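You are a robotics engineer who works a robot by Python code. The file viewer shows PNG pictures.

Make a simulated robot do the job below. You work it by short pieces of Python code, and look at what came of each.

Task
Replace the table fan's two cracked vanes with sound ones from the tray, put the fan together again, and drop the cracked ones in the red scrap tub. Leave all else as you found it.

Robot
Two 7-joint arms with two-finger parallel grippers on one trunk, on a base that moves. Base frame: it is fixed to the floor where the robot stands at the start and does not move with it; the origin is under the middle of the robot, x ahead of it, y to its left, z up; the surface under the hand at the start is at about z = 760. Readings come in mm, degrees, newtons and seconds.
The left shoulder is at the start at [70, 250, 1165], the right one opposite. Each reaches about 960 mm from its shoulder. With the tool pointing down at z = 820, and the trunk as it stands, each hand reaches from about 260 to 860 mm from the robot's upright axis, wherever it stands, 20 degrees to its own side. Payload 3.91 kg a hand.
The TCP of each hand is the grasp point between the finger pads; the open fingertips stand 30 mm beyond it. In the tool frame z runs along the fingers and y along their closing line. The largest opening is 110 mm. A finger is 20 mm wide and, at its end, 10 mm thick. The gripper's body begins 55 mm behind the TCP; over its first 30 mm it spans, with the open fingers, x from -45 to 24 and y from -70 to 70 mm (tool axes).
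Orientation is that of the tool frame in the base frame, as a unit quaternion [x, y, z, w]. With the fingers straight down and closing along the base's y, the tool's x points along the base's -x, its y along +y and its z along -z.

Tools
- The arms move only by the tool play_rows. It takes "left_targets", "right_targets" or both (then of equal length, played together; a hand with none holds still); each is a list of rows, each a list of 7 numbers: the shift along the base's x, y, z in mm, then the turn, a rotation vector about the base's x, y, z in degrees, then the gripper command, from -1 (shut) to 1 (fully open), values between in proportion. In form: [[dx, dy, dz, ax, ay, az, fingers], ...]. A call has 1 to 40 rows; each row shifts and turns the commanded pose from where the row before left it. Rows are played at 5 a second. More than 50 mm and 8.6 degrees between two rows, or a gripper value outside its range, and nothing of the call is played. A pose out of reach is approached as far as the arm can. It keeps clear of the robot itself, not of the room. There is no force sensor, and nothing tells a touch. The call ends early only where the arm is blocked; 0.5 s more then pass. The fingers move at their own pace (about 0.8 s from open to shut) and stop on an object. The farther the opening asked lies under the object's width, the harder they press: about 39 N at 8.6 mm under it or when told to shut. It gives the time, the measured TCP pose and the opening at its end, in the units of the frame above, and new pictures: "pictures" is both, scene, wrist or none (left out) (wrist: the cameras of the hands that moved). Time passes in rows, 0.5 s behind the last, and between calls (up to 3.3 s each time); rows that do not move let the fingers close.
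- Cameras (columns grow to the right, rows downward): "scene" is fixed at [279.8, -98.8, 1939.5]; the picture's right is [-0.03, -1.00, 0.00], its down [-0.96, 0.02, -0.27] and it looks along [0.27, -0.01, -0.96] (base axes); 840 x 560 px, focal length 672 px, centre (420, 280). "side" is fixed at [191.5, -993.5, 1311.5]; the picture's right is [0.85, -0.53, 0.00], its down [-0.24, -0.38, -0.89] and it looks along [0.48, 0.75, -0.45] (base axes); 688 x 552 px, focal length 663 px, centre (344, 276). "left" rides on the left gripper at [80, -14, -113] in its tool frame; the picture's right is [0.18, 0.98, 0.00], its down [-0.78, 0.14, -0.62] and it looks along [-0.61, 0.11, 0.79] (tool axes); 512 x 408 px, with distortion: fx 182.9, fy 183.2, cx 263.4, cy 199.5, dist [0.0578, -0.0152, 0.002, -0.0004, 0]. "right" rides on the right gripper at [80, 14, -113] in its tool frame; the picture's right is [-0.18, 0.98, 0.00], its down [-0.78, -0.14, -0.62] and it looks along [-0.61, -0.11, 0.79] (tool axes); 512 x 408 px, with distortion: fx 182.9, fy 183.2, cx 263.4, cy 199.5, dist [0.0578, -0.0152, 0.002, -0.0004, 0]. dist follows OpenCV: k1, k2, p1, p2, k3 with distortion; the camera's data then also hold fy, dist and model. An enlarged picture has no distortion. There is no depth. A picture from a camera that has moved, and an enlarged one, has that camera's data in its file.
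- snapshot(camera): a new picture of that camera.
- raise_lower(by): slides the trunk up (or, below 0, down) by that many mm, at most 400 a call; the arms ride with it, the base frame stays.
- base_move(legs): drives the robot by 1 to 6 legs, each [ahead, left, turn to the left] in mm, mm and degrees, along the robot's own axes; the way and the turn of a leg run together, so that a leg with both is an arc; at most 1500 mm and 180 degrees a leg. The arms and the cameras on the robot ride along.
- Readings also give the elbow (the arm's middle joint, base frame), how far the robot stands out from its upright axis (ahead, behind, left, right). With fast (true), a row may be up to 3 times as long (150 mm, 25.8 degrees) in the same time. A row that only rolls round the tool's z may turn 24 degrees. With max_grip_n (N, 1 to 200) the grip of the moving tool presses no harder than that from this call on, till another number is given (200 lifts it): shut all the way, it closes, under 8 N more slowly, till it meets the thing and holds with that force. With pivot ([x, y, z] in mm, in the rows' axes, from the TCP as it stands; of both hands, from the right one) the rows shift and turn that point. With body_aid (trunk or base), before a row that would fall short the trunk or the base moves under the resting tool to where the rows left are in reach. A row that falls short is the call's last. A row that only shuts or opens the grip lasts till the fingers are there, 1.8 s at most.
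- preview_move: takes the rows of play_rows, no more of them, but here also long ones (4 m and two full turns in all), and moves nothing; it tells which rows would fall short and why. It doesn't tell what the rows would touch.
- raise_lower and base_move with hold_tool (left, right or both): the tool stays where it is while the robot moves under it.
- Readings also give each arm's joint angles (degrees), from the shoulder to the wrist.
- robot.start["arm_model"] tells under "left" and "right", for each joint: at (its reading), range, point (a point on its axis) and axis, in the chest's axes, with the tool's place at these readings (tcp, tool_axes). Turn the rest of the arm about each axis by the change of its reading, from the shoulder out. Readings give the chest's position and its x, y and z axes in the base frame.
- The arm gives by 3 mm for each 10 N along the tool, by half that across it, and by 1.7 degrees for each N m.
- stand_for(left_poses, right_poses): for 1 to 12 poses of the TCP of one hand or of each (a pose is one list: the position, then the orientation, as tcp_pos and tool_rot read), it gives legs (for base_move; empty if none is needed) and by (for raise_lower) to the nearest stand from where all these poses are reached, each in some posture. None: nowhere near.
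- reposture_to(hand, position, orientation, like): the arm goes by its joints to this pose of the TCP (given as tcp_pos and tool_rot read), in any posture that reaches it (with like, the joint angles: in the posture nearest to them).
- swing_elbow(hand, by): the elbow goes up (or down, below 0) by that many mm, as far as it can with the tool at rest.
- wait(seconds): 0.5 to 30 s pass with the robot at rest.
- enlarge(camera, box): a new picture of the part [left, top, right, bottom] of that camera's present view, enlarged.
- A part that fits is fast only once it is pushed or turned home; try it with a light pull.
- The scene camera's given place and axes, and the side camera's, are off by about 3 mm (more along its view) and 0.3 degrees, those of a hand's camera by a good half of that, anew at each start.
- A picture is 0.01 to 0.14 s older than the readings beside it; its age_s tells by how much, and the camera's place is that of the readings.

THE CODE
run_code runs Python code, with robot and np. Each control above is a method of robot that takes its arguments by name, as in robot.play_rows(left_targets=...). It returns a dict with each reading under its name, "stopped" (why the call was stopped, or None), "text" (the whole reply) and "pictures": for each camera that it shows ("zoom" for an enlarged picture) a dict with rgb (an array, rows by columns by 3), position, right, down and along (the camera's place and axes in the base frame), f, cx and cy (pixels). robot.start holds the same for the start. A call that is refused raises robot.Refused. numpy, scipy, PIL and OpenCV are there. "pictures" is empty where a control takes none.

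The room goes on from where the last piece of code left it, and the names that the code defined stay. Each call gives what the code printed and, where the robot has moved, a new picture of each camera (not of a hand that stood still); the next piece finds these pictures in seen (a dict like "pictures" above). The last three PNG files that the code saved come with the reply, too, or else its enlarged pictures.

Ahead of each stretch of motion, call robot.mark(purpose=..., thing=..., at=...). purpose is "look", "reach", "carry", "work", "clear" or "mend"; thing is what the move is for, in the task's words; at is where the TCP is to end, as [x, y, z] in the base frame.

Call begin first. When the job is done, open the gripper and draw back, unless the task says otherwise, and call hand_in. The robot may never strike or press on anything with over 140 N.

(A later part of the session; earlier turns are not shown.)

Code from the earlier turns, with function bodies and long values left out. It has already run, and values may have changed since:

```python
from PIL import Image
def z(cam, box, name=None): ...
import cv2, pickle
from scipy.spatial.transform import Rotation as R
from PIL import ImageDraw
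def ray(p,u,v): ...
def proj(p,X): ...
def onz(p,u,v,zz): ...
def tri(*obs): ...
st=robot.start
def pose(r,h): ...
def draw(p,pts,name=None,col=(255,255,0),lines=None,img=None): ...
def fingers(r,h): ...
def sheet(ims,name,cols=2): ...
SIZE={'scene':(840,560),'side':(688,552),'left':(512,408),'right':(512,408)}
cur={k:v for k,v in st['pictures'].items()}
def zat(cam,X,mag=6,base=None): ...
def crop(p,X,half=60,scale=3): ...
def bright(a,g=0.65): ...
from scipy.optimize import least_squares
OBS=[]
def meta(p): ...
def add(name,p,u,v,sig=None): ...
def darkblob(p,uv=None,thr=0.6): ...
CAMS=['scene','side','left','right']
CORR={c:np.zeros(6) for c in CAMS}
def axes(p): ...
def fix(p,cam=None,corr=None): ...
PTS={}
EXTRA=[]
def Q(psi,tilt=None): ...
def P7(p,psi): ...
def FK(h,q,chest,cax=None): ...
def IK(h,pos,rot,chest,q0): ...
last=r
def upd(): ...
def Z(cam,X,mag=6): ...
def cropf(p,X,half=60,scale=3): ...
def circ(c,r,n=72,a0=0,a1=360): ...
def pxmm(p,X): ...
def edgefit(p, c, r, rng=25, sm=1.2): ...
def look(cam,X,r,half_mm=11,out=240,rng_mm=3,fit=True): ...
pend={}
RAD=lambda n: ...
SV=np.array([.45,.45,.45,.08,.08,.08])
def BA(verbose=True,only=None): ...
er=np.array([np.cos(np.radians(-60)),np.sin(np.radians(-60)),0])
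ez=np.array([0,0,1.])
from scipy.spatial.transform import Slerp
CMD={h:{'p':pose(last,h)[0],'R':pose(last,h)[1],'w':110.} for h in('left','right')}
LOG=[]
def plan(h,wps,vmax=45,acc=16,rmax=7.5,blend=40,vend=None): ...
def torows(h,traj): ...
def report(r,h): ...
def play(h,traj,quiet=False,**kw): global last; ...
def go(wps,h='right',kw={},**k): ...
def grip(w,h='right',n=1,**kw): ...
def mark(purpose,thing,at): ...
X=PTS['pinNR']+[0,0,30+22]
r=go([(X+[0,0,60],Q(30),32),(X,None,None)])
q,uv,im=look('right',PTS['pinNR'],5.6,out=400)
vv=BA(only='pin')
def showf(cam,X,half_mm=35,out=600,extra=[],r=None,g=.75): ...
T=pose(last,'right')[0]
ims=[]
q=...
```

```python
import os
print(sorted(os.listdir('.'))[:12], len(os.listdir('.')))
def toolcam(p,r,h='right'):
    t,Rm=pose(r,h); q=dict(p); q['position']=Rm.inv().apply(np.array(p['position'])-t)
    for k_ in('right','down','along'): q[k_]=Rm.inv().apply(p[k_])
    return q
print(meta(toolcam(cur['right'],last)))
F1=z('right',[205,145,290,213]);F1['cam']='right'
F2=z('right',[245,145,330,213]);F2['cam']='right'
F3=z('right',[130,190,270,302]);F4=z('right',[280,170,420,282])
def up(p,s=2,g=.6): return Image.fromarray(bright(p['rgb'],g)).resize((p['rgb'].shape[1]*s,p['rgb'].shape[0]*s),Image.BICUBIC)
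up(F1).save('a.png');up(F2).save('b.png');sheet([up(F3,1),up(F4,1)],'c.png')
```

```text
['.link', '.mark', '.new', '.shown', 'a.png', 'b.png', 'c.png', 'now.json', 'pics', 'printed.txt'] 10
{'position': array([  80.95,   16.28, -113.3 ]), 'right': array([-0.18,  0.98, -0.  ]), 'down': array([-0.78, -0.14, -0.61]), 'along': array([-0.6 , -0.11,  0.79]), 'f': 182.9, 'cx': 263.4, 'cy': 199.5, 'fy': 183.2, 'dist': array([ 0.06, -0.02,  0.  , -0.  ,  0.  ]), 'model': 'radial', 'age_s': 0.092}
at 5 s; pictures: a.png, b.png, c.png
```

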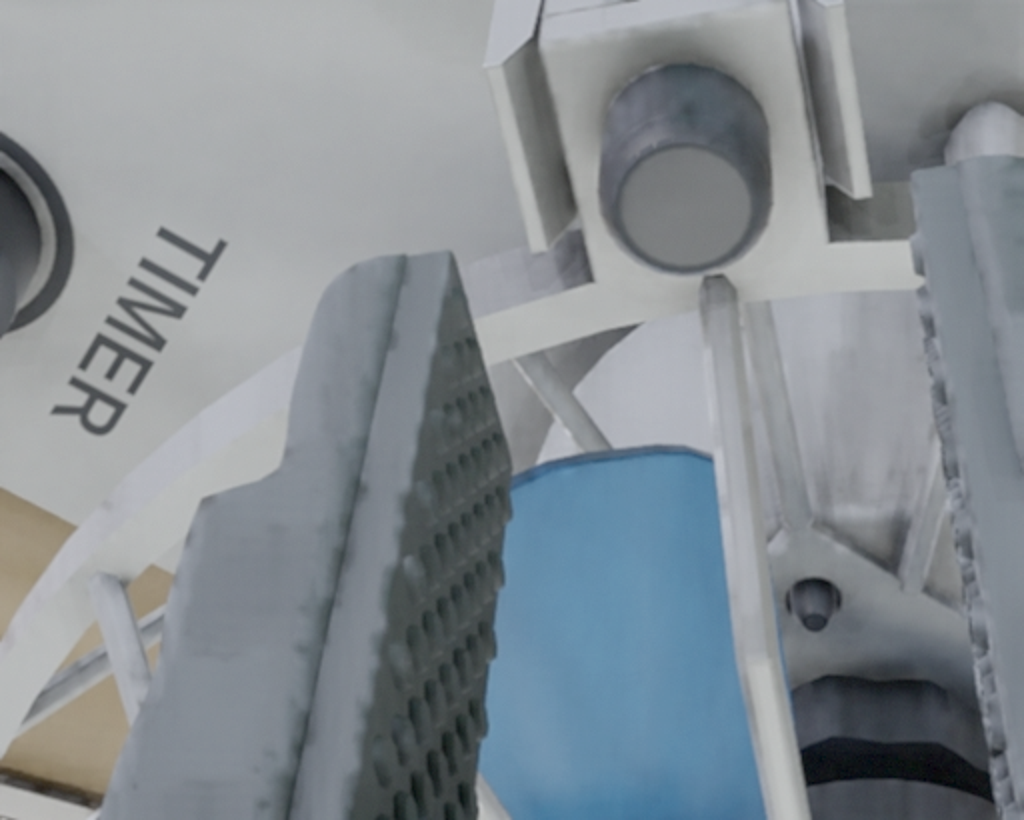

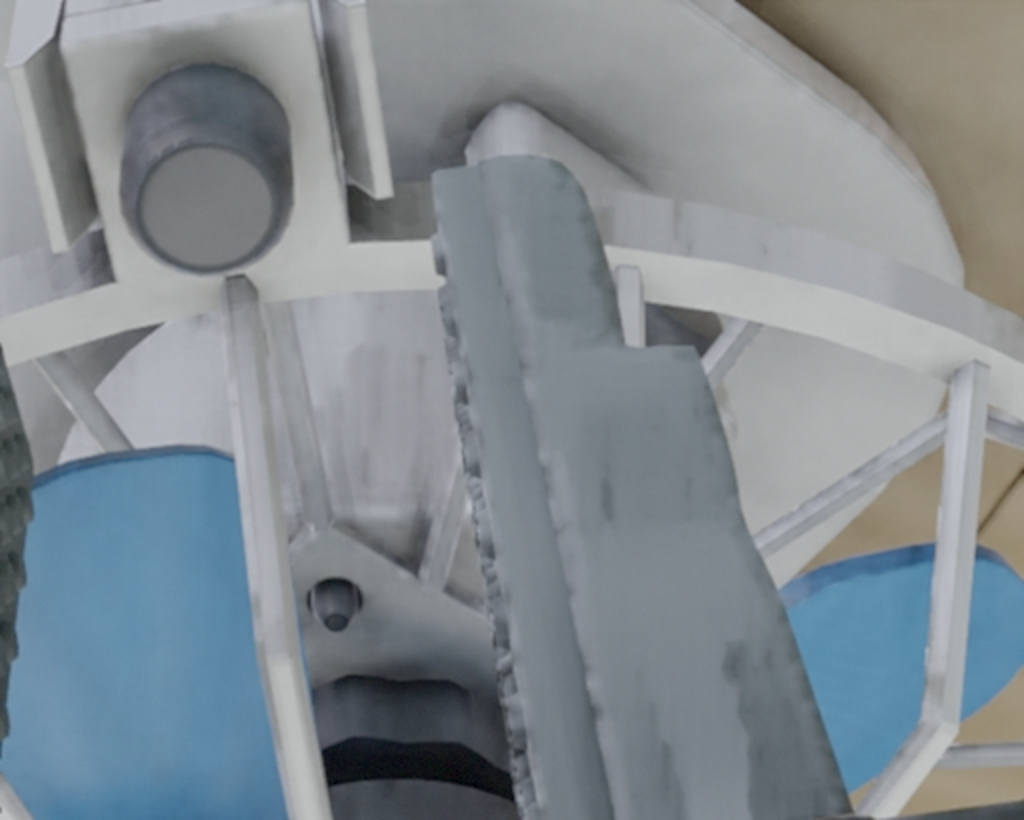

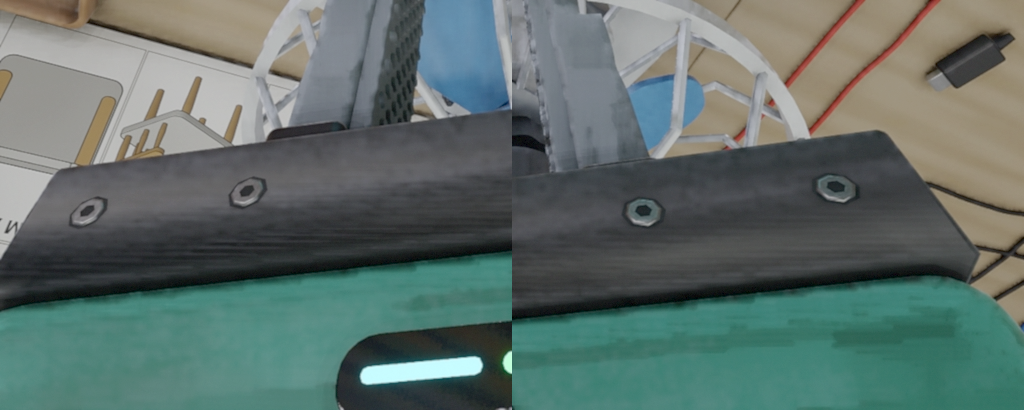

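```python
np.set_printoptions(precision=4)
seq=[(st,st['pictures']['right']),(None,pend['pinNR','right'][0]),(last,cur['right'])]
for r_,p in seq:
    print(p['position'],p['right'],p['down'],p['along'])
print(st['right_tool_rot'],last['right_tool_rot'],last['right_tcp_pos'])
for h,r_,p in(('right',st,st['pictures']['right']),('right',last,cur['right']),('left',st,st['pictures']['left']),('left',last,cur['left'])):
    t=toolcam(p,r_,h); print(h,t['position'],t['right'],t['down'],t['along'])
for r_ in(st,last):
    p,M,_=FK('right',r_['right_joint angles'],np.array(r_['chest position']),r_['chest axes']); print('FK',p,r_['right_tcp_pos'])
s=robot.snapshot(camera='right'); print(s['text']); print(meta(s['pictures']['right']))
np.set_printoptions(precision=2)
print(sorted(os.listdir('pics'))[:40])
```

```text
[ 407.7 -100.1 1326.1] [ 0.1784  0.984  -0.0008] [ 0.7762 -0.1402  0.6146] [ 0.6046 -0.1103 -0.7889]
[ 466.7   34.6 1326. ] [ 0.1763  0.9844 -0.0018] [ 0.7757 -0.1378  0.6158] [ 0.6059 -0.1099 -0.7879]
[ 440.4   66.7 1118.1] [-0.3314  0.9434  0.0009] [0.7447 0.2609 0.6143] [ 0.5793  0.2043 -0.7891]
[-0.001, 1.0, -0.001, -0.001] [-0.256, 0.967, 0.0, 0.0] [518.8, 92.6, 1004.8]
right [  80.6955   15.3349 -113.0695] [-0.1804  0.9836 -0.0015] [-0.7747 -0.143  -0.6159] [-0.606  -0.1099  0.7879]
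right [  80.9456   16.2846 -113.3   ] [-0.1788  0.9838 -0.0009] [-0.7762 -0.1417 -0.6143] [-0.6045 -0.1091  0.7891]
left [  79.828   -13.7592 -113.6815] [0.1801 0.9836 0.0036] [-0.7737  0.144  -0.6171] [-0.6074  0.1083  0.7869]
left [  80.8894  -14.7074 -115.109 ] [ 0.1761  0.9843 -0.0002] [-0.7765  0.1388 -0.6145] [-0.6049  0.1083  0.7889]
FK [ 482.7342 -115.3486 1214.089 ] [488.2, -115.5, 1212.9]
FK [ 514.1932   93.023  1006.5887] [518.8, 92.6, 1004.8]
taken
{'position': array([ 440.4,   66.7, 1118.1]), 'right': array([-0.3314,  0.9434,  0.0009]), 'down': array([0.7447, 0.2609, 0.6143]), 'along': array([ 0.5793,  0.2043, -0.7891]), 'f': 182.9, 'cx': 263.4, 'cy': 199.5, 'fy': 183.2, 'dist': array([ 0.0578, -0.0152,  0.002 , -0.0004,  0.    ]), 'model': 'radial', 'age_s': 0.092}
['000_left.json', '000_left.png', '000_right.json', '000_right.png', '000_scene.json', '000_scene.png', '000_side.json', '000_side.png', '001_left.json', '001_left.png', '001_right.json', '001_right.png', '001_scene.json', '001_scene.png', '001_side.json', '001_side.png', '002_zoom.json', '002_zoom.png', '003_zoom.json', '003_zoom.png', '004_zoom.json', '004_zoom.png', '005_zoom.json', '005_zoom.png', '006_zoom.json', '006_zoom.png', '007_zoom.json', '007_zoom.png', '008_zoom.json', '008_zoom.png', '009_zoom.json', '009_zoom.png', '010_zoom.json', '010_zoom.png', '011_zoom.json', '011_zoom.png', '012_zoom.json', '012_zoom.png', '013_zoom.json', '013_zoom.png']
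at 5 s; pictures: none, as the robot has not moved
```

```python
np.set_printoptions(precision=4)
a=pend['pinNL','left'][0]; b=robot.snapshot(camera='left')['pictures']['left']
for p in(st['pictures']['left'],a,b): print(p['position'],p['right'],p['down'],p['along'])
np.set_printoptions(precision=2)
import json
print(open('pics/000_right.json').read())
```

```text
[ 456.3  320.7 1320.9] [-0.1781  0.984  -0.0029] [0.7764 0.1424 0.614 ] [ 0.6045  0.1071 -0.7893]
[ 515.   456.4 1320.8] [-0.18    0.9836 -0.0014] [0.7772 0.1431 0.6127] [ 0.6029  0.1091 -0.7903]
[ 515.9  457.3 1320.1] [-0.1813  0.9834 -0.0008] [0.7768 0.1437 0.6131] [ 0.603   0.1104 -0.79  ]
{"position": [407.7, -100.1, 1326.1], "right": [0.1784, 0.984, -0.0008], "down": [0.7762, -0.1402, 0.6146], "along": [0.6046, -0.1103, -0.7889], "f": 182.9, "cx": 263.4, "cy": 199.5, "fy": 183.2, "dist": [0.0578, -0.0152, 0.002, -0.0004, 0], "model": "radial", "age_s": 0.085}
at 5 s; pictures: none, as the robot has not moved
```

```python
import glob
def loadpic(fn):
    m=json.load(open(fn)); p={k:(np.array(v) if isinstance(v,list) else v) for k,v in m.items()}
    p['rgb']=np.array(Image.open(fn[:-5]+'.png').convert('RGB')); return p
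cands=[]
for fn in sorted(glob.glob('pics/*_zoom.json')):
    m=json.load(open(fn))
    if m['position']==[407.7,-100.1,1326.1]: cands.append((fn,m['f'],m['cx'],m['cy']))
print(cands[:8])
G1=loadpic(cands[5][0]);G2=loadpic(cands[6][0])
up(G1).save('a.png');up(G2).save('b.png')
```

```text
[('pics/015_zoom.json', 638.7, -227.3, 390.8), ('pics/016_zoom.json', 362.6, 459.2, 347.7), ('pics/020_zoom.json', 638.7, -227.3, 390.8), ('pics/027_zoom.json', 362.6, 459.2, 347.7), ('pics/034_zoom.json', 1046.0, 640.5, 224.9), ('pics/035_zoom.json', 1048.3, -258.2, 338.3), ('pics/042_zoom.json', 1126.6, -431.3, 770.7), ('pics/046_zoom.json', 1107.9, -218.3, 274.1)]
at 5 s; pictures: a.png, b.png
```

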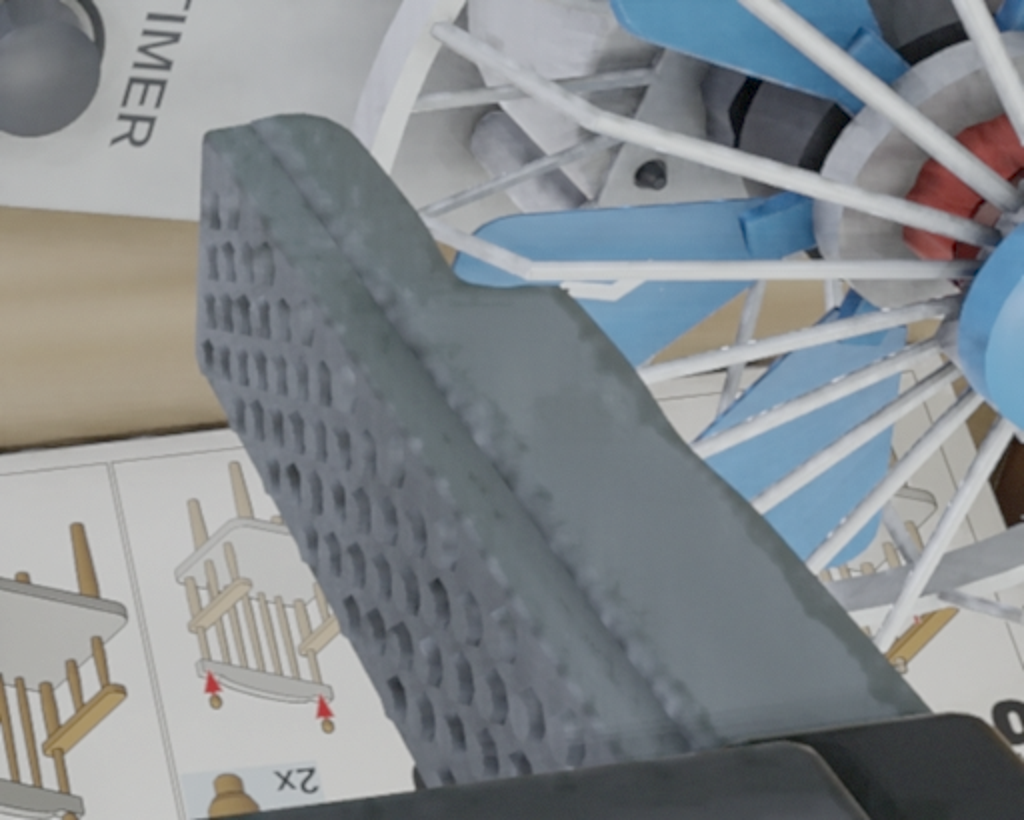

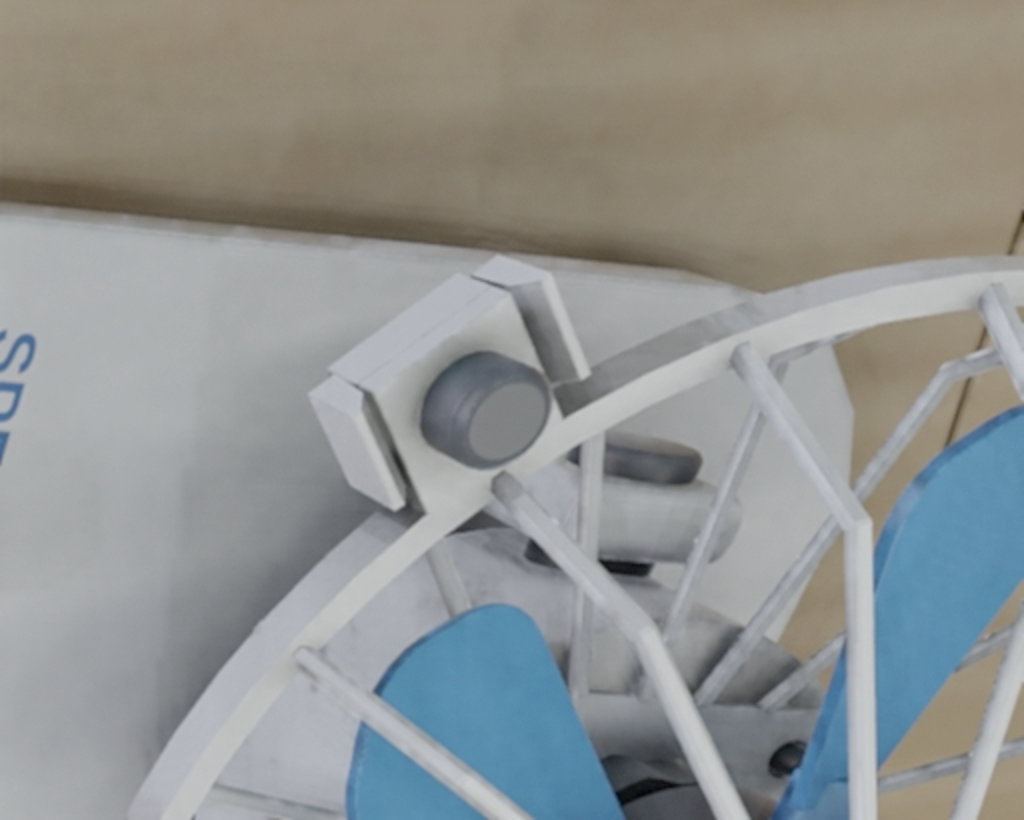

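```python
G2=G1; G1=loadpic('pics/034_zoom.json'); up(G1,g=.5).save('a.png')
```

```text
at 5 s; pictures: a.png
```

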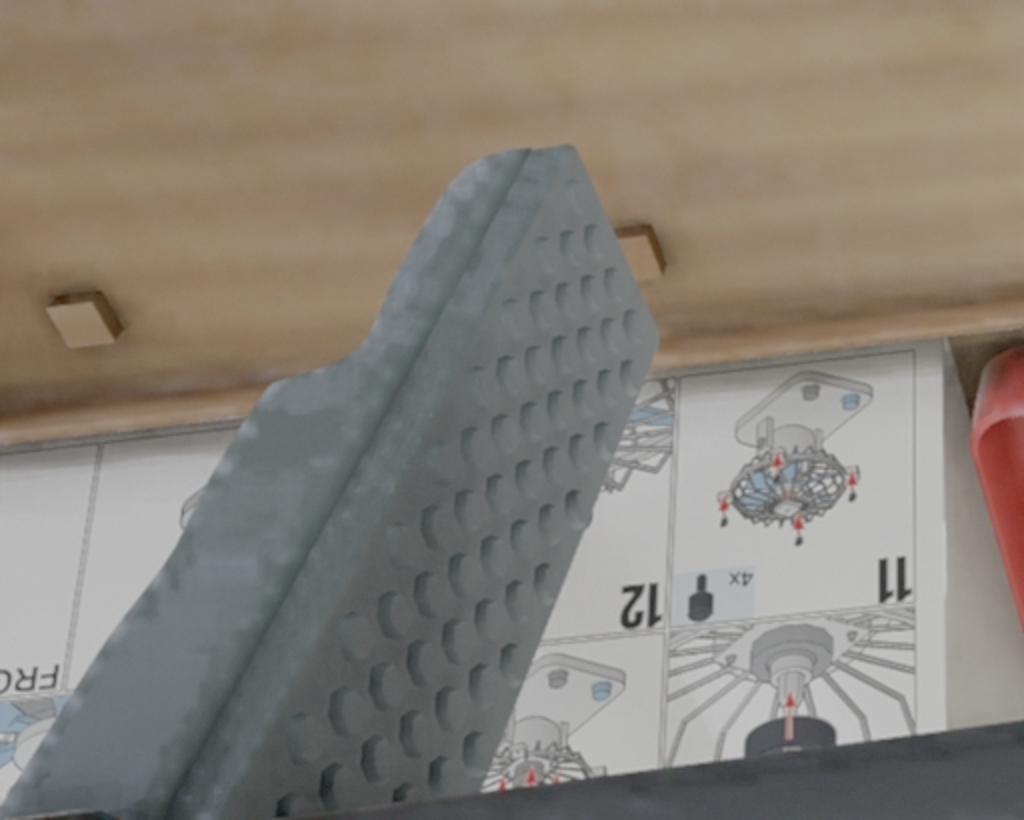

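```python
FO=[(G1,-1,109.8,'n',573,144),(G1,-1,109.8,'f',659,337),(G1,-1,109.8,'s',272,383),(G1,-1,109.8,'m',531,149),
    (G2,1,109.8,'n',204,133),(G2,1,109.8,'f',198,362),(G2,1,109.8,'s',557,286),(G2,1,109.8,'m',251,123),
    (F1,-1,32.4,'n',451,250),(F1,-1,32.4,'f',512,468),(F1,-1,32.4,'s',203,499),(F1,-1,32.4,'m',405,255),
    (F2,1,32.4,'n',432,172),(F2,1,32.4,'s',696,347),(F2,1,32.4,'m',480,164)]
M0=axes({'right':[-0.1790,0.9838,-0.001],'down':[-0.7757,-0.1415,-0.6150],'along':[-0.6050,-0.1093,0.7886]})
def fres(x):
    c=x[:3]; M=M0@R.from_rotvec(np.radians(x[3:6])).as_matrix(); xa,da,xs,ds,zs,xm,dm,zm=x[6:14]; out=[]
    for p,s,w,k,u,v in FO:
        X={'n':[xa,s*(w/2+da),30],'f':[-xa,s*(w/2+da),30],'s':[xs,s*(w/2+ds),zs],'m':[xm,s*(w/2+dm),zm]}[k]
        l=M.T@(np.array(X)-c); out+=[(l[0]/l[2]*p['f']+p['cx']-u/2),(l[1]/l[2]*p['f']+p['cy']-v/2)]
    return np.r_[np.array(out)/1.2,(x[3:6]-[-.04,.16,0])/.15,(x[:3]-[80.5,15,-113])/3,(xs-10)/2,(xm-xa)/.5,(zm-30)/.5]
s=least_squares(fres,[80.5,15,-113,0,0,0,9,0,10,15,12,9,3,30]); print(s.x,np.sqrt(np.diag(np.linalg.inv(s.jac.T@s.jac)))); print(s.fun)
print('BA says',np.array([80.8,15.5,-113.2])+M0@CORR['right'][:3],CORR['right'][3:])
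```

```text
[  81.75   14.23 -116.45   -0.04    0.15   -0.02    9.68    0.78    9.71   14.56    1.      9.78    4.22   30.06] [0.46 0.35 0.48 0.15 0.12 0.06 0.09 0.13 0.35 0.19 0.56 0.22 0.15 0.39]
[-0.43 -0.24 -0.08  1.11  0.44  0.08 -0.06 -0.12  0.01 -0.08 -0.67 -0.74  0.4   0.28  0.21  0.12  0.22 -0.26 -0.03 -0.22 -0.46 -0.45  0.36  0.12  0.29  0.52
 -0.36  0.08  0.07 -0.13 -0.03 -0.06 -0.14  0.42 -0.26 -1.15 -0.14  0.21  0.11]
BA says [  82.83   16.1  -116.85] [-0.04  0.16  0.01]
at 5 s; pictures: none, as the robot has not moved
```

```python
TCp=s.x[:3].copy(); TCM=M0@R.from_rotvec(np.radians(s.x[3:6])).as_matrix()
def TC(p):
    q=dict(p); q['position']=TCp; q['right'],q['down'],q['along']=TCM.T; return q
def toolpose_from_cam(p):
    q=fix(p,'right'); M=axes(q); Rt=M@TCM.T; return q['position']-Rt@TCp, R.from_matrix(Rt)
EXTRA.append(lambda P:(np.array([80.7,15.2,-113.2])+M0@P['_C'][3,:3]-TCp)/0.7)
vv=BA(only='pin')
tp,tR=toolpose_from_cam(cur['right']); print('tool from cam',tp,np.degrees((tR*CMD['right']['R'].inv()).as_rotvec()),'cmd',CMD['right']['p'])
q,uv,im=look('right',PTS['pinNR'],5.6,out=400)
dz=tp[2]-PTS['pinNR'][2]; xt=onz(TC(q),*uv,dz); print('pin in tool',xt,'shift',CMD['right']['R'].apply([xt[0],xt[1],0]))
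```

```text
scene [ 0.37 -0.24  5.1   0.1   0.02 -0.04] [1.69 1.79 1.78 0.1  0.1  0.09]
side [-1.03  4.56  0.89 -0.01  0.06  0.09] [1.94 1.83 2.63 0.08 0.1  0.08]
left [-0.85 -0.09  0.26  0.01  0.04 -0.06] [1.23 1.14 1.17 0.13 0.14 0.12]
right [-0.65  1.02 -3.35 -0.04  0.17  0.03] [0.6  0.59 0.64 0.1  0.09 0.09]
pinFL [744.11 222.53 952.35] [1.39 1.06 1.3 ] maxres 0.46
pinFR [696.59  45.1  952.18] [1.19 0.87 1.29] maxres 0.22
pinNL [567.15 270.19 951.92] [1.04 1.03 1.26] maxres 0.23
pinNR [519.46  92.82 952.22] [0.87 0.76 1.26] maxres 0.15
tool from cam [ 517.4    93.78 1004.84] [ 0.03  0.06 -0.36] cmd [ 519.54   93.31 1004.34]
pin in tool [-1.71 -1.69 52.62] shift [ 2.33 -0.61  0.  ]
at 5 s; pictures: 118_zoom.png
```

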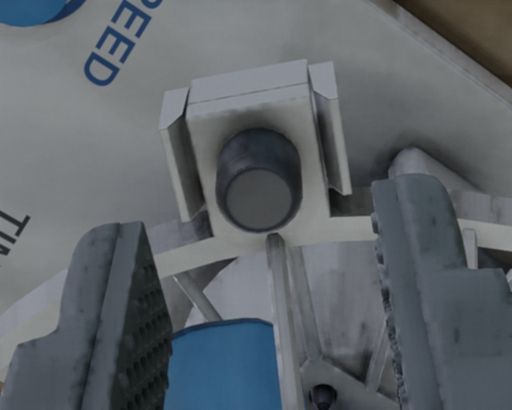

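```python
go([(CMD['right']['p']+[2.3,-0.6,-30.6],None,27)],acc=8)
def worldfromtool(xt):
    tp,tR=toolpose_from_cam(cur['right']); return tp+tR.apply(xt)
def tlook(xt,r,half_mm=14,out=500,rng_mm=3,fit=True,lines=[]):
    """wrist view about a tool-frame point; fits a circle of radius r square to the tool's z; gives tool-frame centre"""
    xt=np.array(xt,float); u,v=proj(TC(cur['right']),xt); k0=pxmm(TC(cur['right']),xt)
    w=max(85.4,2.6*half_mm*k0); h_=w*408/512; l=min(max(u-w/2,0),512-w); t=min(max(v-h_/2,0),408-h_)
    q=z('right',[int(l),int(t),int(l+w),int(t+h_)]); q['cam']='right'
    u,v=proj(TC(q),xt); half=int(half_mm*pxmm(TC(q),xt)); l,t=int(u-half),int(v-half); sc_=out/2/half
    q2=dict(q); q2['rgb']=np.array(Image.fromarray(q['rgb']).crop((l,t,l+2*half,t+2*half)).resize((out,out),Image.BICUBIC))
    q2['f']=q['f']*sc_; q2['cx']=(q['cx']-l)*sc_; q2['cy']=(q['cy']-t)*sc_
    qt=TC(q2); res=None; uv=None
    if fit:
        sv=CORR['right'].copy(); CORR['right']=np.zeros(6)
        try: uv,P,_=edgefit(qt,xt,r,rng=min(int(rng_mm*pxmm(qt,xt)),60),sm=max(1.2,.7*sc_))
        finally: CORR['right']=sv
        res=onz(qt,*uv,xt[2])
    qb=dict(qt); qb['rgb']=bright(q2['rgb'])
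    im=draw(qb,None,lines=lines)
    if fit:
        d=ImageDraw.Draw(im)
        for u,v in P[::4]: d.ellipse([u-.8,v-.8,u+.8,v+.8],fill=(255,0,0))
    return res,q2,uv,im
def pads(w):
    return [np.array([[10,s*w/2,0],[10,s*w/2,30],[-10,s*w/2,30],[-10,s*w/2,0]]) for s in(-1,1)]
xt,q,uv,im=tlook([0,0,22],5.6,half_mm=25,out=600,lines=pads(last['right_grip_width'])); print(xt); add('pinNR',q,*uv,sig=0.0005)
print(toolpose_from_cam(cur['right'])[0])
_,im2=showf('side',PTS['pinNR'],half_mm=30,r=False); sheet([im,im2],'a.png')
```

```text
right t 6.2 cmd [521.84  92.71 973.74] err [-1.64 -0.81  0.26] rot [-0.14  0.08 -0.34] w 26.8 j7 -119.8 stop None
[ 0.01  0.67 22.  ]
[520.41  92.65 974.5 ]
at 6 s; pictures: scene, right, side, a.png
```

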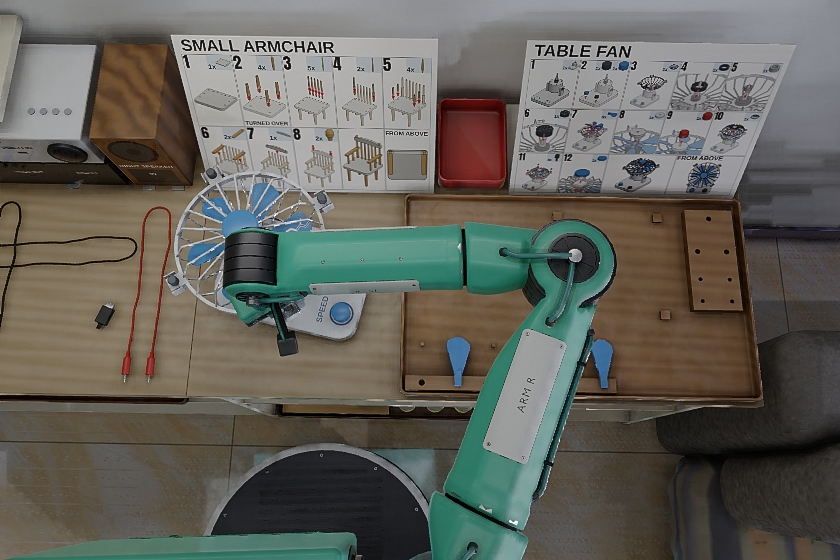

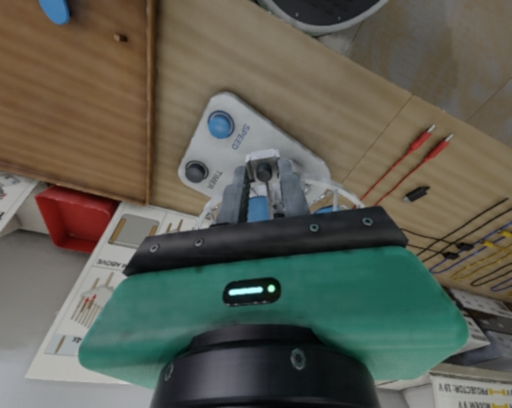

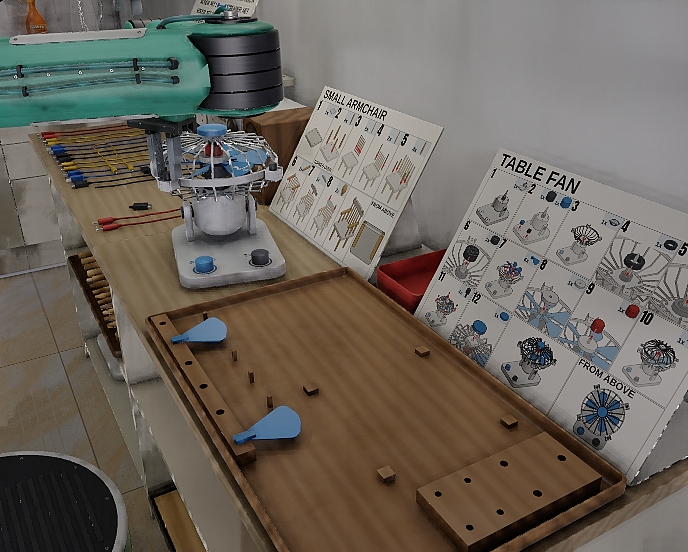

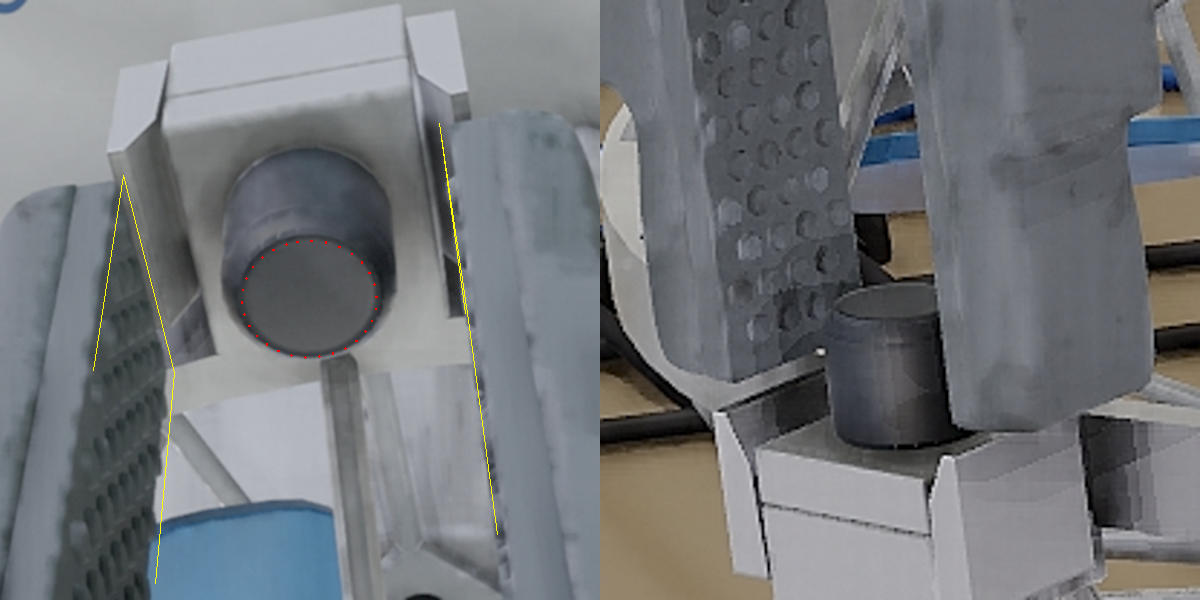

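```python
def tshift(v,h='right'): return CMD[h]['p']+CMD[h]['R'].apply(v)
def refshots():
    return {'base':z('side',[165,215,295,300]),'top':z('side',[150,115,290,227])}
REF0=refshots()
def shiftpx(a,b,box):
    l,t,r_,bt=box; A=cv2.cvtColor(a['rgb'],cv2.COLOR_RGB2GRAY).astype(np.float32); B=cv2.cvtColor(b['rgb'],cv2.COLOR_RGB2GRAY).astype(np.float32)
    m=40; T=A[t:bt,l:r_]; S=B[max(t-m,0):bt+m,max(l-m,0):r_+m]; res=cv2.matchTemplate(S,T,cv2.TM_CCOEFF_NORMED); y,x=np.unravel_index(res.argmax(),res.shape)
    def sub(a_,b_,c_): d=a_-2*b_+c_; return 0 if d==0 else (a_-c_)/(2*d)
    dx=sub(*res[y,x-1:x+2]) if 0<x<res.shape[1]-1 else 0; dy=sub(*res[y-1:y+2,x]) if 0<y<res.shape[0]-1 else 0
    return np.array([x+dx-min(m,l),y+dy-min(m,t)]),round(float(res.max()),2)
def fanmoved():
    b=z('side',[165,215,295,300]); k=pxmm(b,[590,20,790]); H,W=b['rgb'].shape[:2]
    print('fan base shift mm:',[(shiftpx(REF0['base'],b,bx)[0]/k,shiftpx(REF0['base'],b,bx)[1]) for bx in[(130,190,290,330),(430,160,590,290),(45,45,200,150)]])
mark('work','pull the near-right guard pin',CMD['right']['p']+[0,0,30])
play('right',[(tshift([0,.5,.6]),CMD['right']['R'],22),(tshift([0,.5,.6]),CMD['right']['R'],0)]+[(tshift([0,.5,.6]),CMD['right']['R'],0)]*2)
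GR={'NR':CMD['right']['p'].copy()}
xt,q,uv,im=tlook([0,0,21.4],5.6,half_mm=20,out=500); print(xt); fanmoved()
go([(CMD['right']['p']+[0,0,5],)],acc=1.5)
xt,q,uv,im1=tlook([0,0,21.4],5.6,half_mm=20,out=500); print(xt); fanmoved()
_,im2=showf('side',PTS['pinNR'],half_mm=30,out=500,r=False); sheet([im,im1,im2],'a.png',3)
```

```text
right t 7.6 cmd [521.59  93.14 973.14] err [-2.19 -0.04  1.06] rot [ 0.3   0.2  -0.34] w 13.3 j7 -119.9 stop None
[ 0.53  0.44 21.4 ]
fan base shift mm: [(array([ 0., -0.]), 1.0), (array([ 0., -0.]), 1.0), (array([ 0., -0.]), 1.0)]
right t 8.7 cmd [521.59  93.14 978.14] err [-0.59  1.16 -0.74] rot [ 0.27  0.31 -0.34] w 13.3 j7 -119.9 stop None
[ 0.49  0.35 21.4 ]
fan base shift mm: [(array([-0.  , -0.01]), 1.0), (array([-0., -0.]), 1.0), (array([ 0.01, -0.01]), 0.99)]
at 9 s; pictures: scene, right, side, a.png
```

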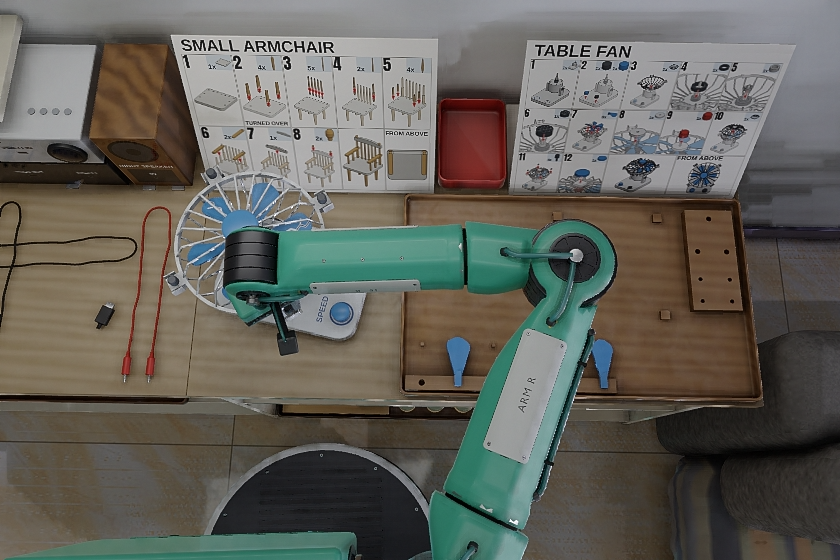

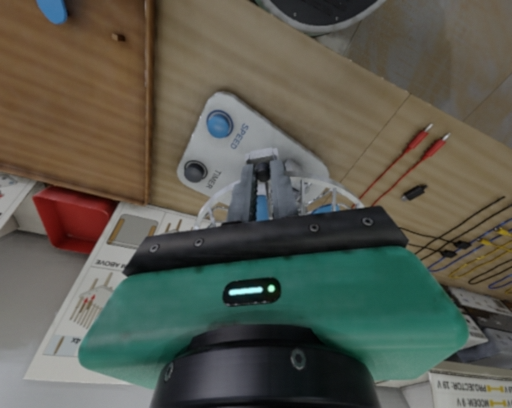

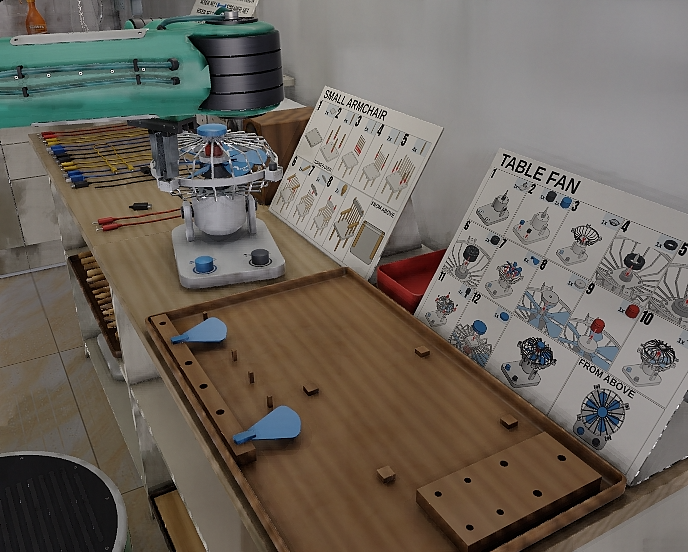

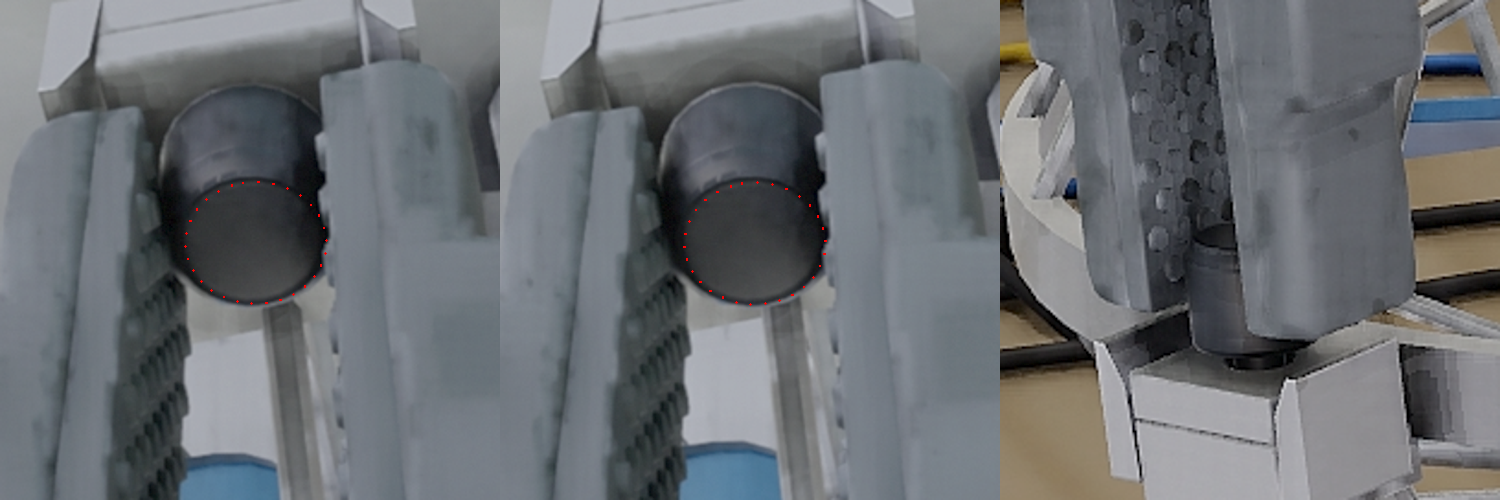

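```python
go([(CMD['right']['p']+[0,0,35],)],acc=4,vmax=12)
xt,q,uv,im1=tlook([0,0,21.4],5.6,half_mm=25,out=600); print(xt); fanmoved()
tp,tR=toolpose_from_cam(cur['right']); print(tp)
qs,im2=showf('side',tp-[0,0,45],half_mm=35,out=700,r=False); sheet([im1,im2],'a.png',2)
```

```text
right t 10.2 cmd [ 521.59   93.14 1013.14] err [-1.59  0.56  0.06] rot [ 0.3   0.2  -0.34] w 13.3 j7 -120.1 stop None
[ 0.49  0.35 21.4 ]
fan base shift mm: [(array([ 0., -0.]), 1.0), (array([ 0., -0.]), 1.0), (array([0., 0.]), 1.0)]
[ 519.96   92.45 1012.89]
at 10 s; pictures: scene, right, side, a.png
```

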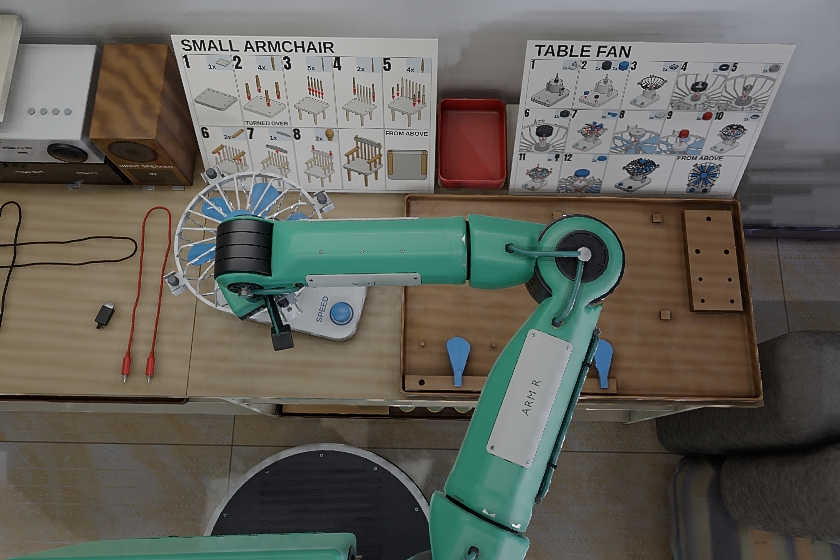

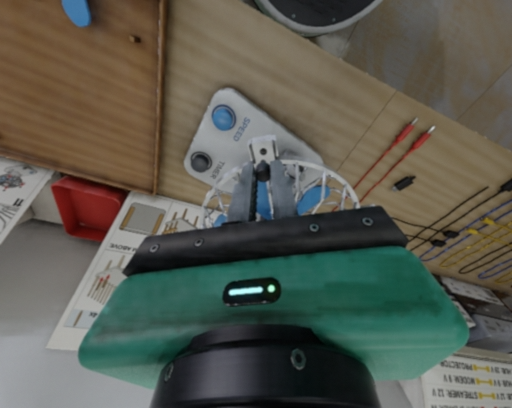

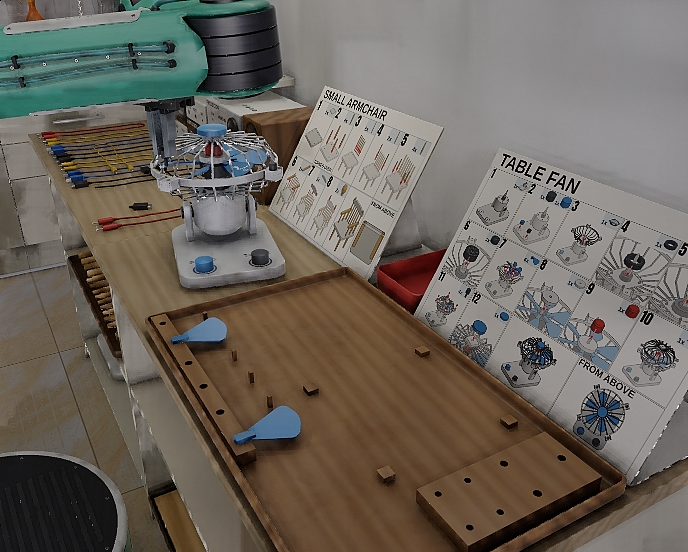

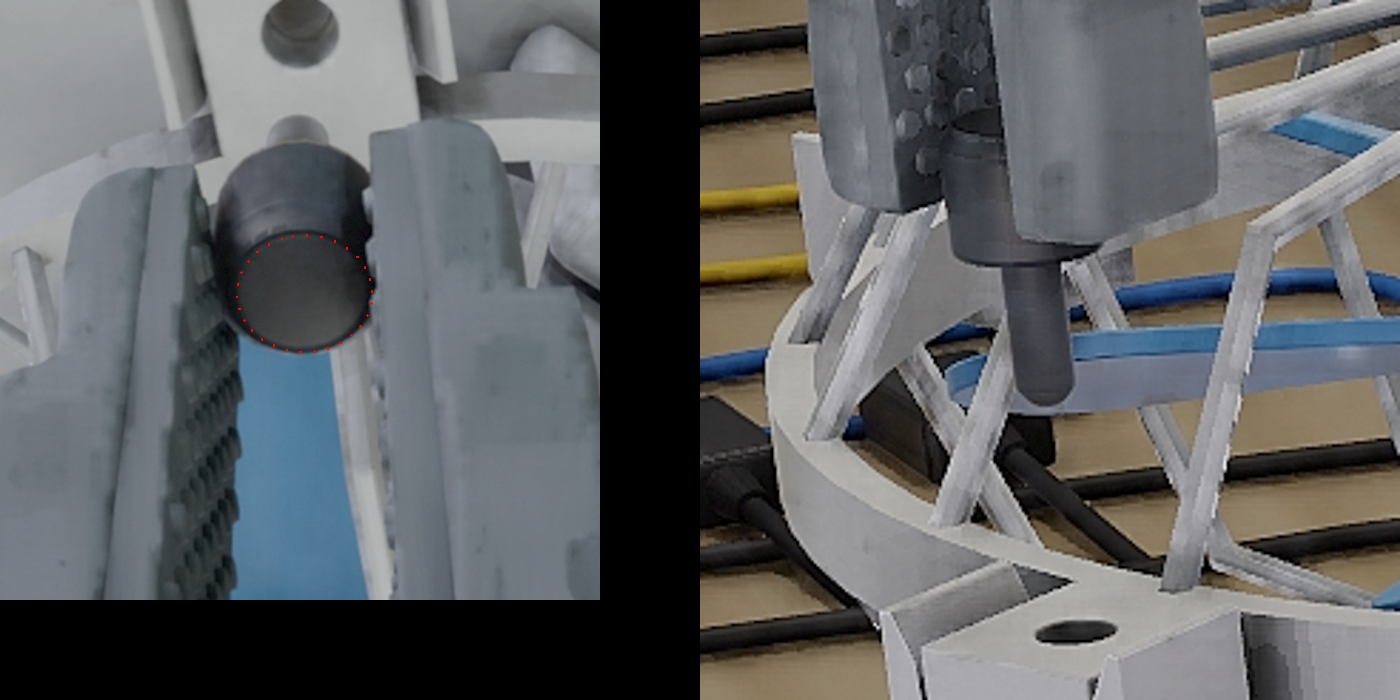

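```python
OFF=np.array([-1.6,0.0,0.3])   # actual minus commanded
def hover(X,dz): return np.array(X)+[0,0,dz]-OFF
H=hover(PTS['k0'],51+18)
mark('carry','guard pin to the hole block in the tray',PTS['k0']+[0,0,35])
go([([525,-60,1015],Q(10)),(H+[0,10,55],Q(-90)),(H,)],blend=80)
def hole_in_tool(n,r=None,Xw=None,half_mm=16,out=500,addobs=True,rng_mm=4):
    Xw=PTS[n] if Xw is None else Xw
    tp,tR=toolpose_from_cam(cur['right']); xt=tR.inv().apply(Xw-tp)
    res,q,uv,im=tlook(xt,r or RAD(n),half_mm=half_mm,out=out,rng_mm=rng_mm)
    if addobs: add(n,q,*uv,sig=0.0005)
    print(n,'predicted',xt,'seen',res,'tool',tp,'off',tp-CMD['right']['p'])
    return res,im
ims=[]
for n in('k0','k1','k2','k3'):
    res,im=hole_in_tool(n,out=400); ims.append(im)
sheet(ims,'a.png',4)
```

```text
right t 15.5 cmd [ 555.09 -605.65  851.61] err [-1.79  0.75  1.79] rot [ 0.  0. -0.] w 13.3 j7 -102.7 stop None
k0 predicted [ 1.71  1.22 70.41] seen [-1.26 -1.   70.41] tool [ 552.2  -607.52  853.32] off [-2.89 -1.87  1.7 ]
k1 predicted [ 0.09 41.11 70.43] seen [-2.92 38.84 70.43] tool [ 552.2  -607.52  853.32] off [-2.89 -1.87  1.7 ]
k2 predicted [-50.16  -0.93  70.25] seen [-52.8   -3.15  70.25] tool [ 552.2  -607.52  853.32] off [-2.89 -1.87  1.7 ]
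k3 predicted [-51.81  38.94  70.3 ] seen [-54.53  36.55  70.3 ] tool [ 552.2  -607.52  853.32] off [-2.89 -1.87  1.7 ]
at 16 s; pictures: scene, right, side, a.png
```

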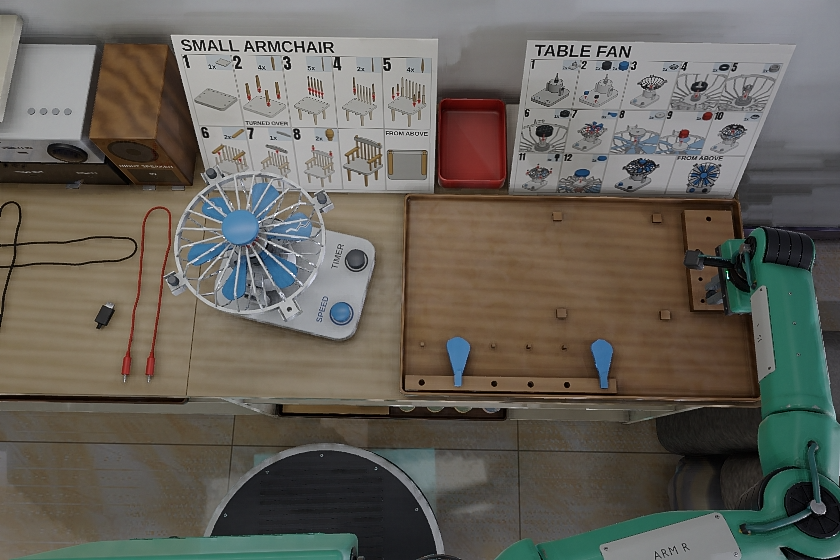

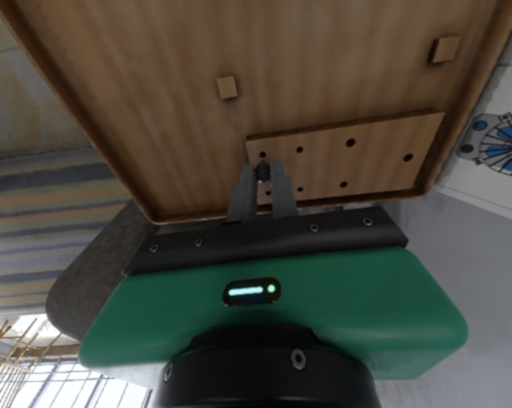

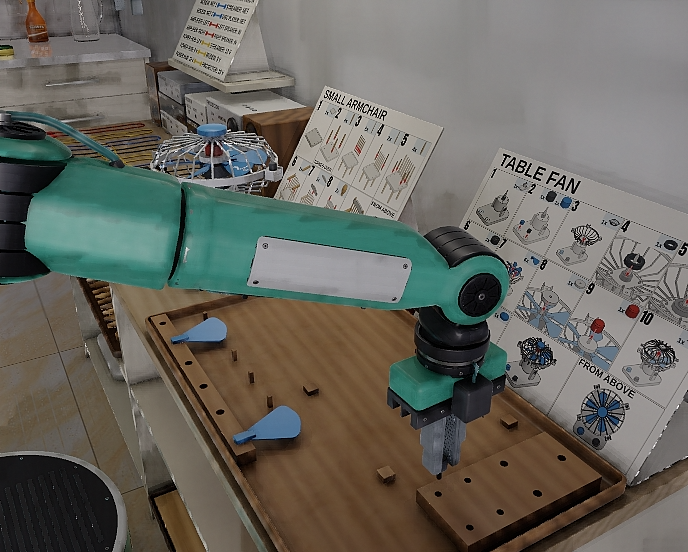

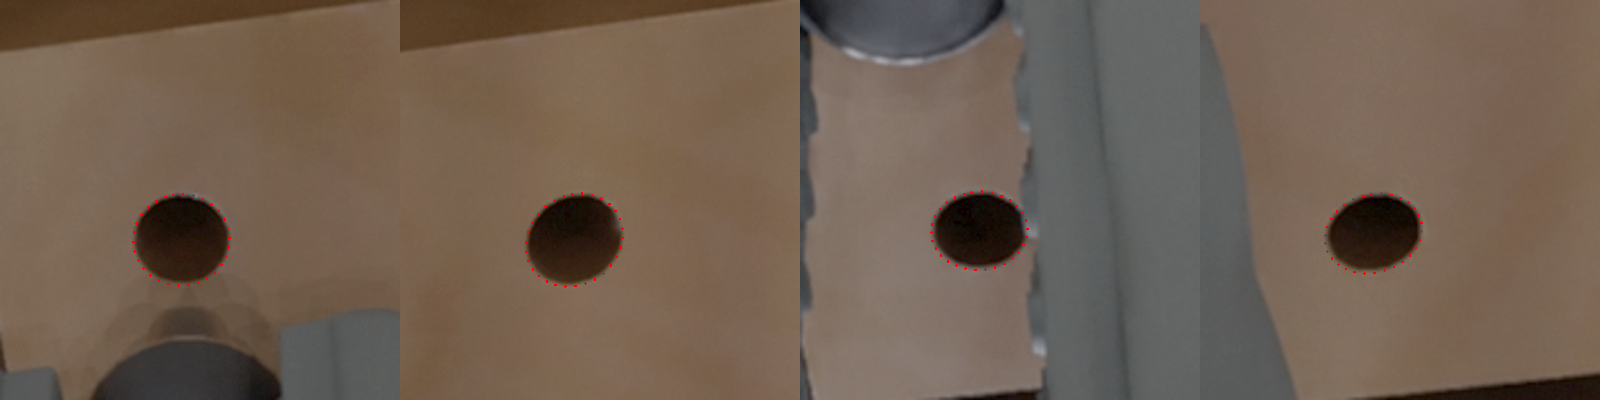

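```python
for n in('b0','b1','b2'): hole_in_tool(n,out=400)
vv=BA(only=('k','pin','r0'))
def bestpose():
    # tool pose in the calibrated world, with this view's own fitted offset
    p=cur['right']; key=('right',tuple(np.round(p['position'],1)))
    q=fix(p,'right',CORR['right']+vv.get(key,0)); Rt=axes(q)@TCM.T
    return q['position']-Rt@TCp,R.from_matrix(Rt)
tp,tR=bestpose(); print(tp,np.degrees((tR*CMD['right']['R'].inv()).as_rotvec()), 'hole in tool',tR.inv().apply(PTS['k0']-tp))
tipw=tp+tR.apply([.5,.35,51])
q,im=showf('side',PTS['k0']+[0,0,20],half_mm=30,out=700,r=False,extra=[circ(PTS['k0'],3.85),circ(tipw+[0,0,2],3),circ(tipw+[0,0,16.5],7.5),np.array([tipw,tipw-[0,0,19]])]); im.save('a.png')
```

```text
b0 predicted [-2.15 92.94 70.55] seen [-5.06 90.87 70.55] tool [ 552.2  -607.52  853.32] off [-2.89 -1.87  1.7 ]
b1 predicted [-54.   90.8  70.4] seen [-56.87  88.41  70.4 ] tool [ 552.2  -607.52  853.32] off [-2.89 -1.87  1.7 ]
b2 predicted [-30.57 154.7   70.53] seen [-33.56 152.49  70.53] tool [ 552.2  -607.52  853.32] off [-2.89 -1.87  1.7 ]
scene [-0.61  0.42  3.54  0.09  0.12  0.07] [1.63 1.78 1.19 0.09 0.08 0.08]
side [-3.06  5.69 -2.18 -0.01  0.17  0.14] [1.37 1.35 1.2  0.07 0.09 0.07]
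left [-0.83 -0.21  0.2  -0.01 -0.01 -0.  ] [1.14 1.11 1.15 0.13 0.13 0.11]
right [-0.59  0.26 -4.01 -0.05  0.08  0.08] [0.54 0.56 0.62 0.08 0.08 0.08]
k0 [ 551.5  -607.56  782.44] [0.68 0.71 0.95] maxres 0.21
k1 [ 591.43 -609.29  782.49] [0.7  0.74 0.95] maxres 0.16
k2 [ 549.23 -659.37  782.42] [0.73 0.79 0.95] maxres 0.15
k3 [ 589.09 -661.16  782.44] [0.75 0.81 0.95] maxres 0.12
pinFL [744.19 221.91 951.89] [1.08 0.89 1.  ] maxres 0.50
pinFR [696.27  44.38 951.78] [0.84 0.7  0.97] maxres 0.17
pinNL [567.06 269.98 951.53] [0.88 0.83 0.98] maxres 0.23
pinNR [518.98  92.57 951.83] [0.68 0.61 0.95] maxres 0.20
r0 [ 421.59 -106.85  782.24] [0.51 0.45 0.98] maxres 0.20
[ 552.5  -606.3   853.32] [ 0.13 -0.03 -0.12] hole in tool [-1.42 -1.03 70.88]
at 16 s; pictures: a.png
```

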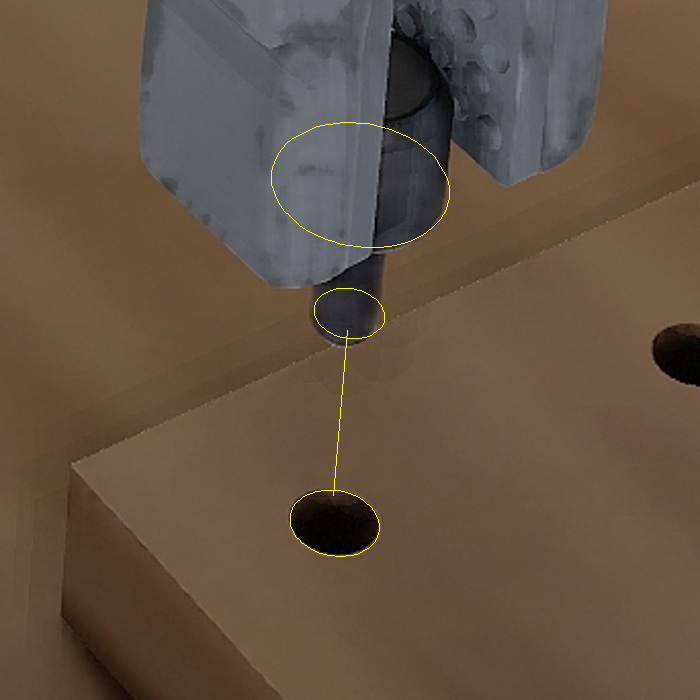

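```python
pA=tshift([-1.9,-1.4,0])
go([(pA-[0,0,12],),(pA-[0,0,36],)],acc=4,vmax=10,blend=5)
xt,q,uv,im1=tlook([0.5,0.35,21.4],5.6,half_mm=20,out=500); print(xt, toolpose_from_cam(cur['right'])[0])
q,im=showf('side',PTS['k0']+[0,0,8],half_mm=25,out=500,r=False); sheet([im1,im],'a.png')
```

```text
right t 17.0 cmd [ 553.69 -607.55  815.61] err [-1.49 -0.05  2.29] rot [ 0.  0. -0.] w 13.3 j7 -104.0 stop None
[ 0.46  0.42 21.4 ] [ 551.5  -607.07  817.87]
at 17 s; pictures: scene, right, side, a.png
```

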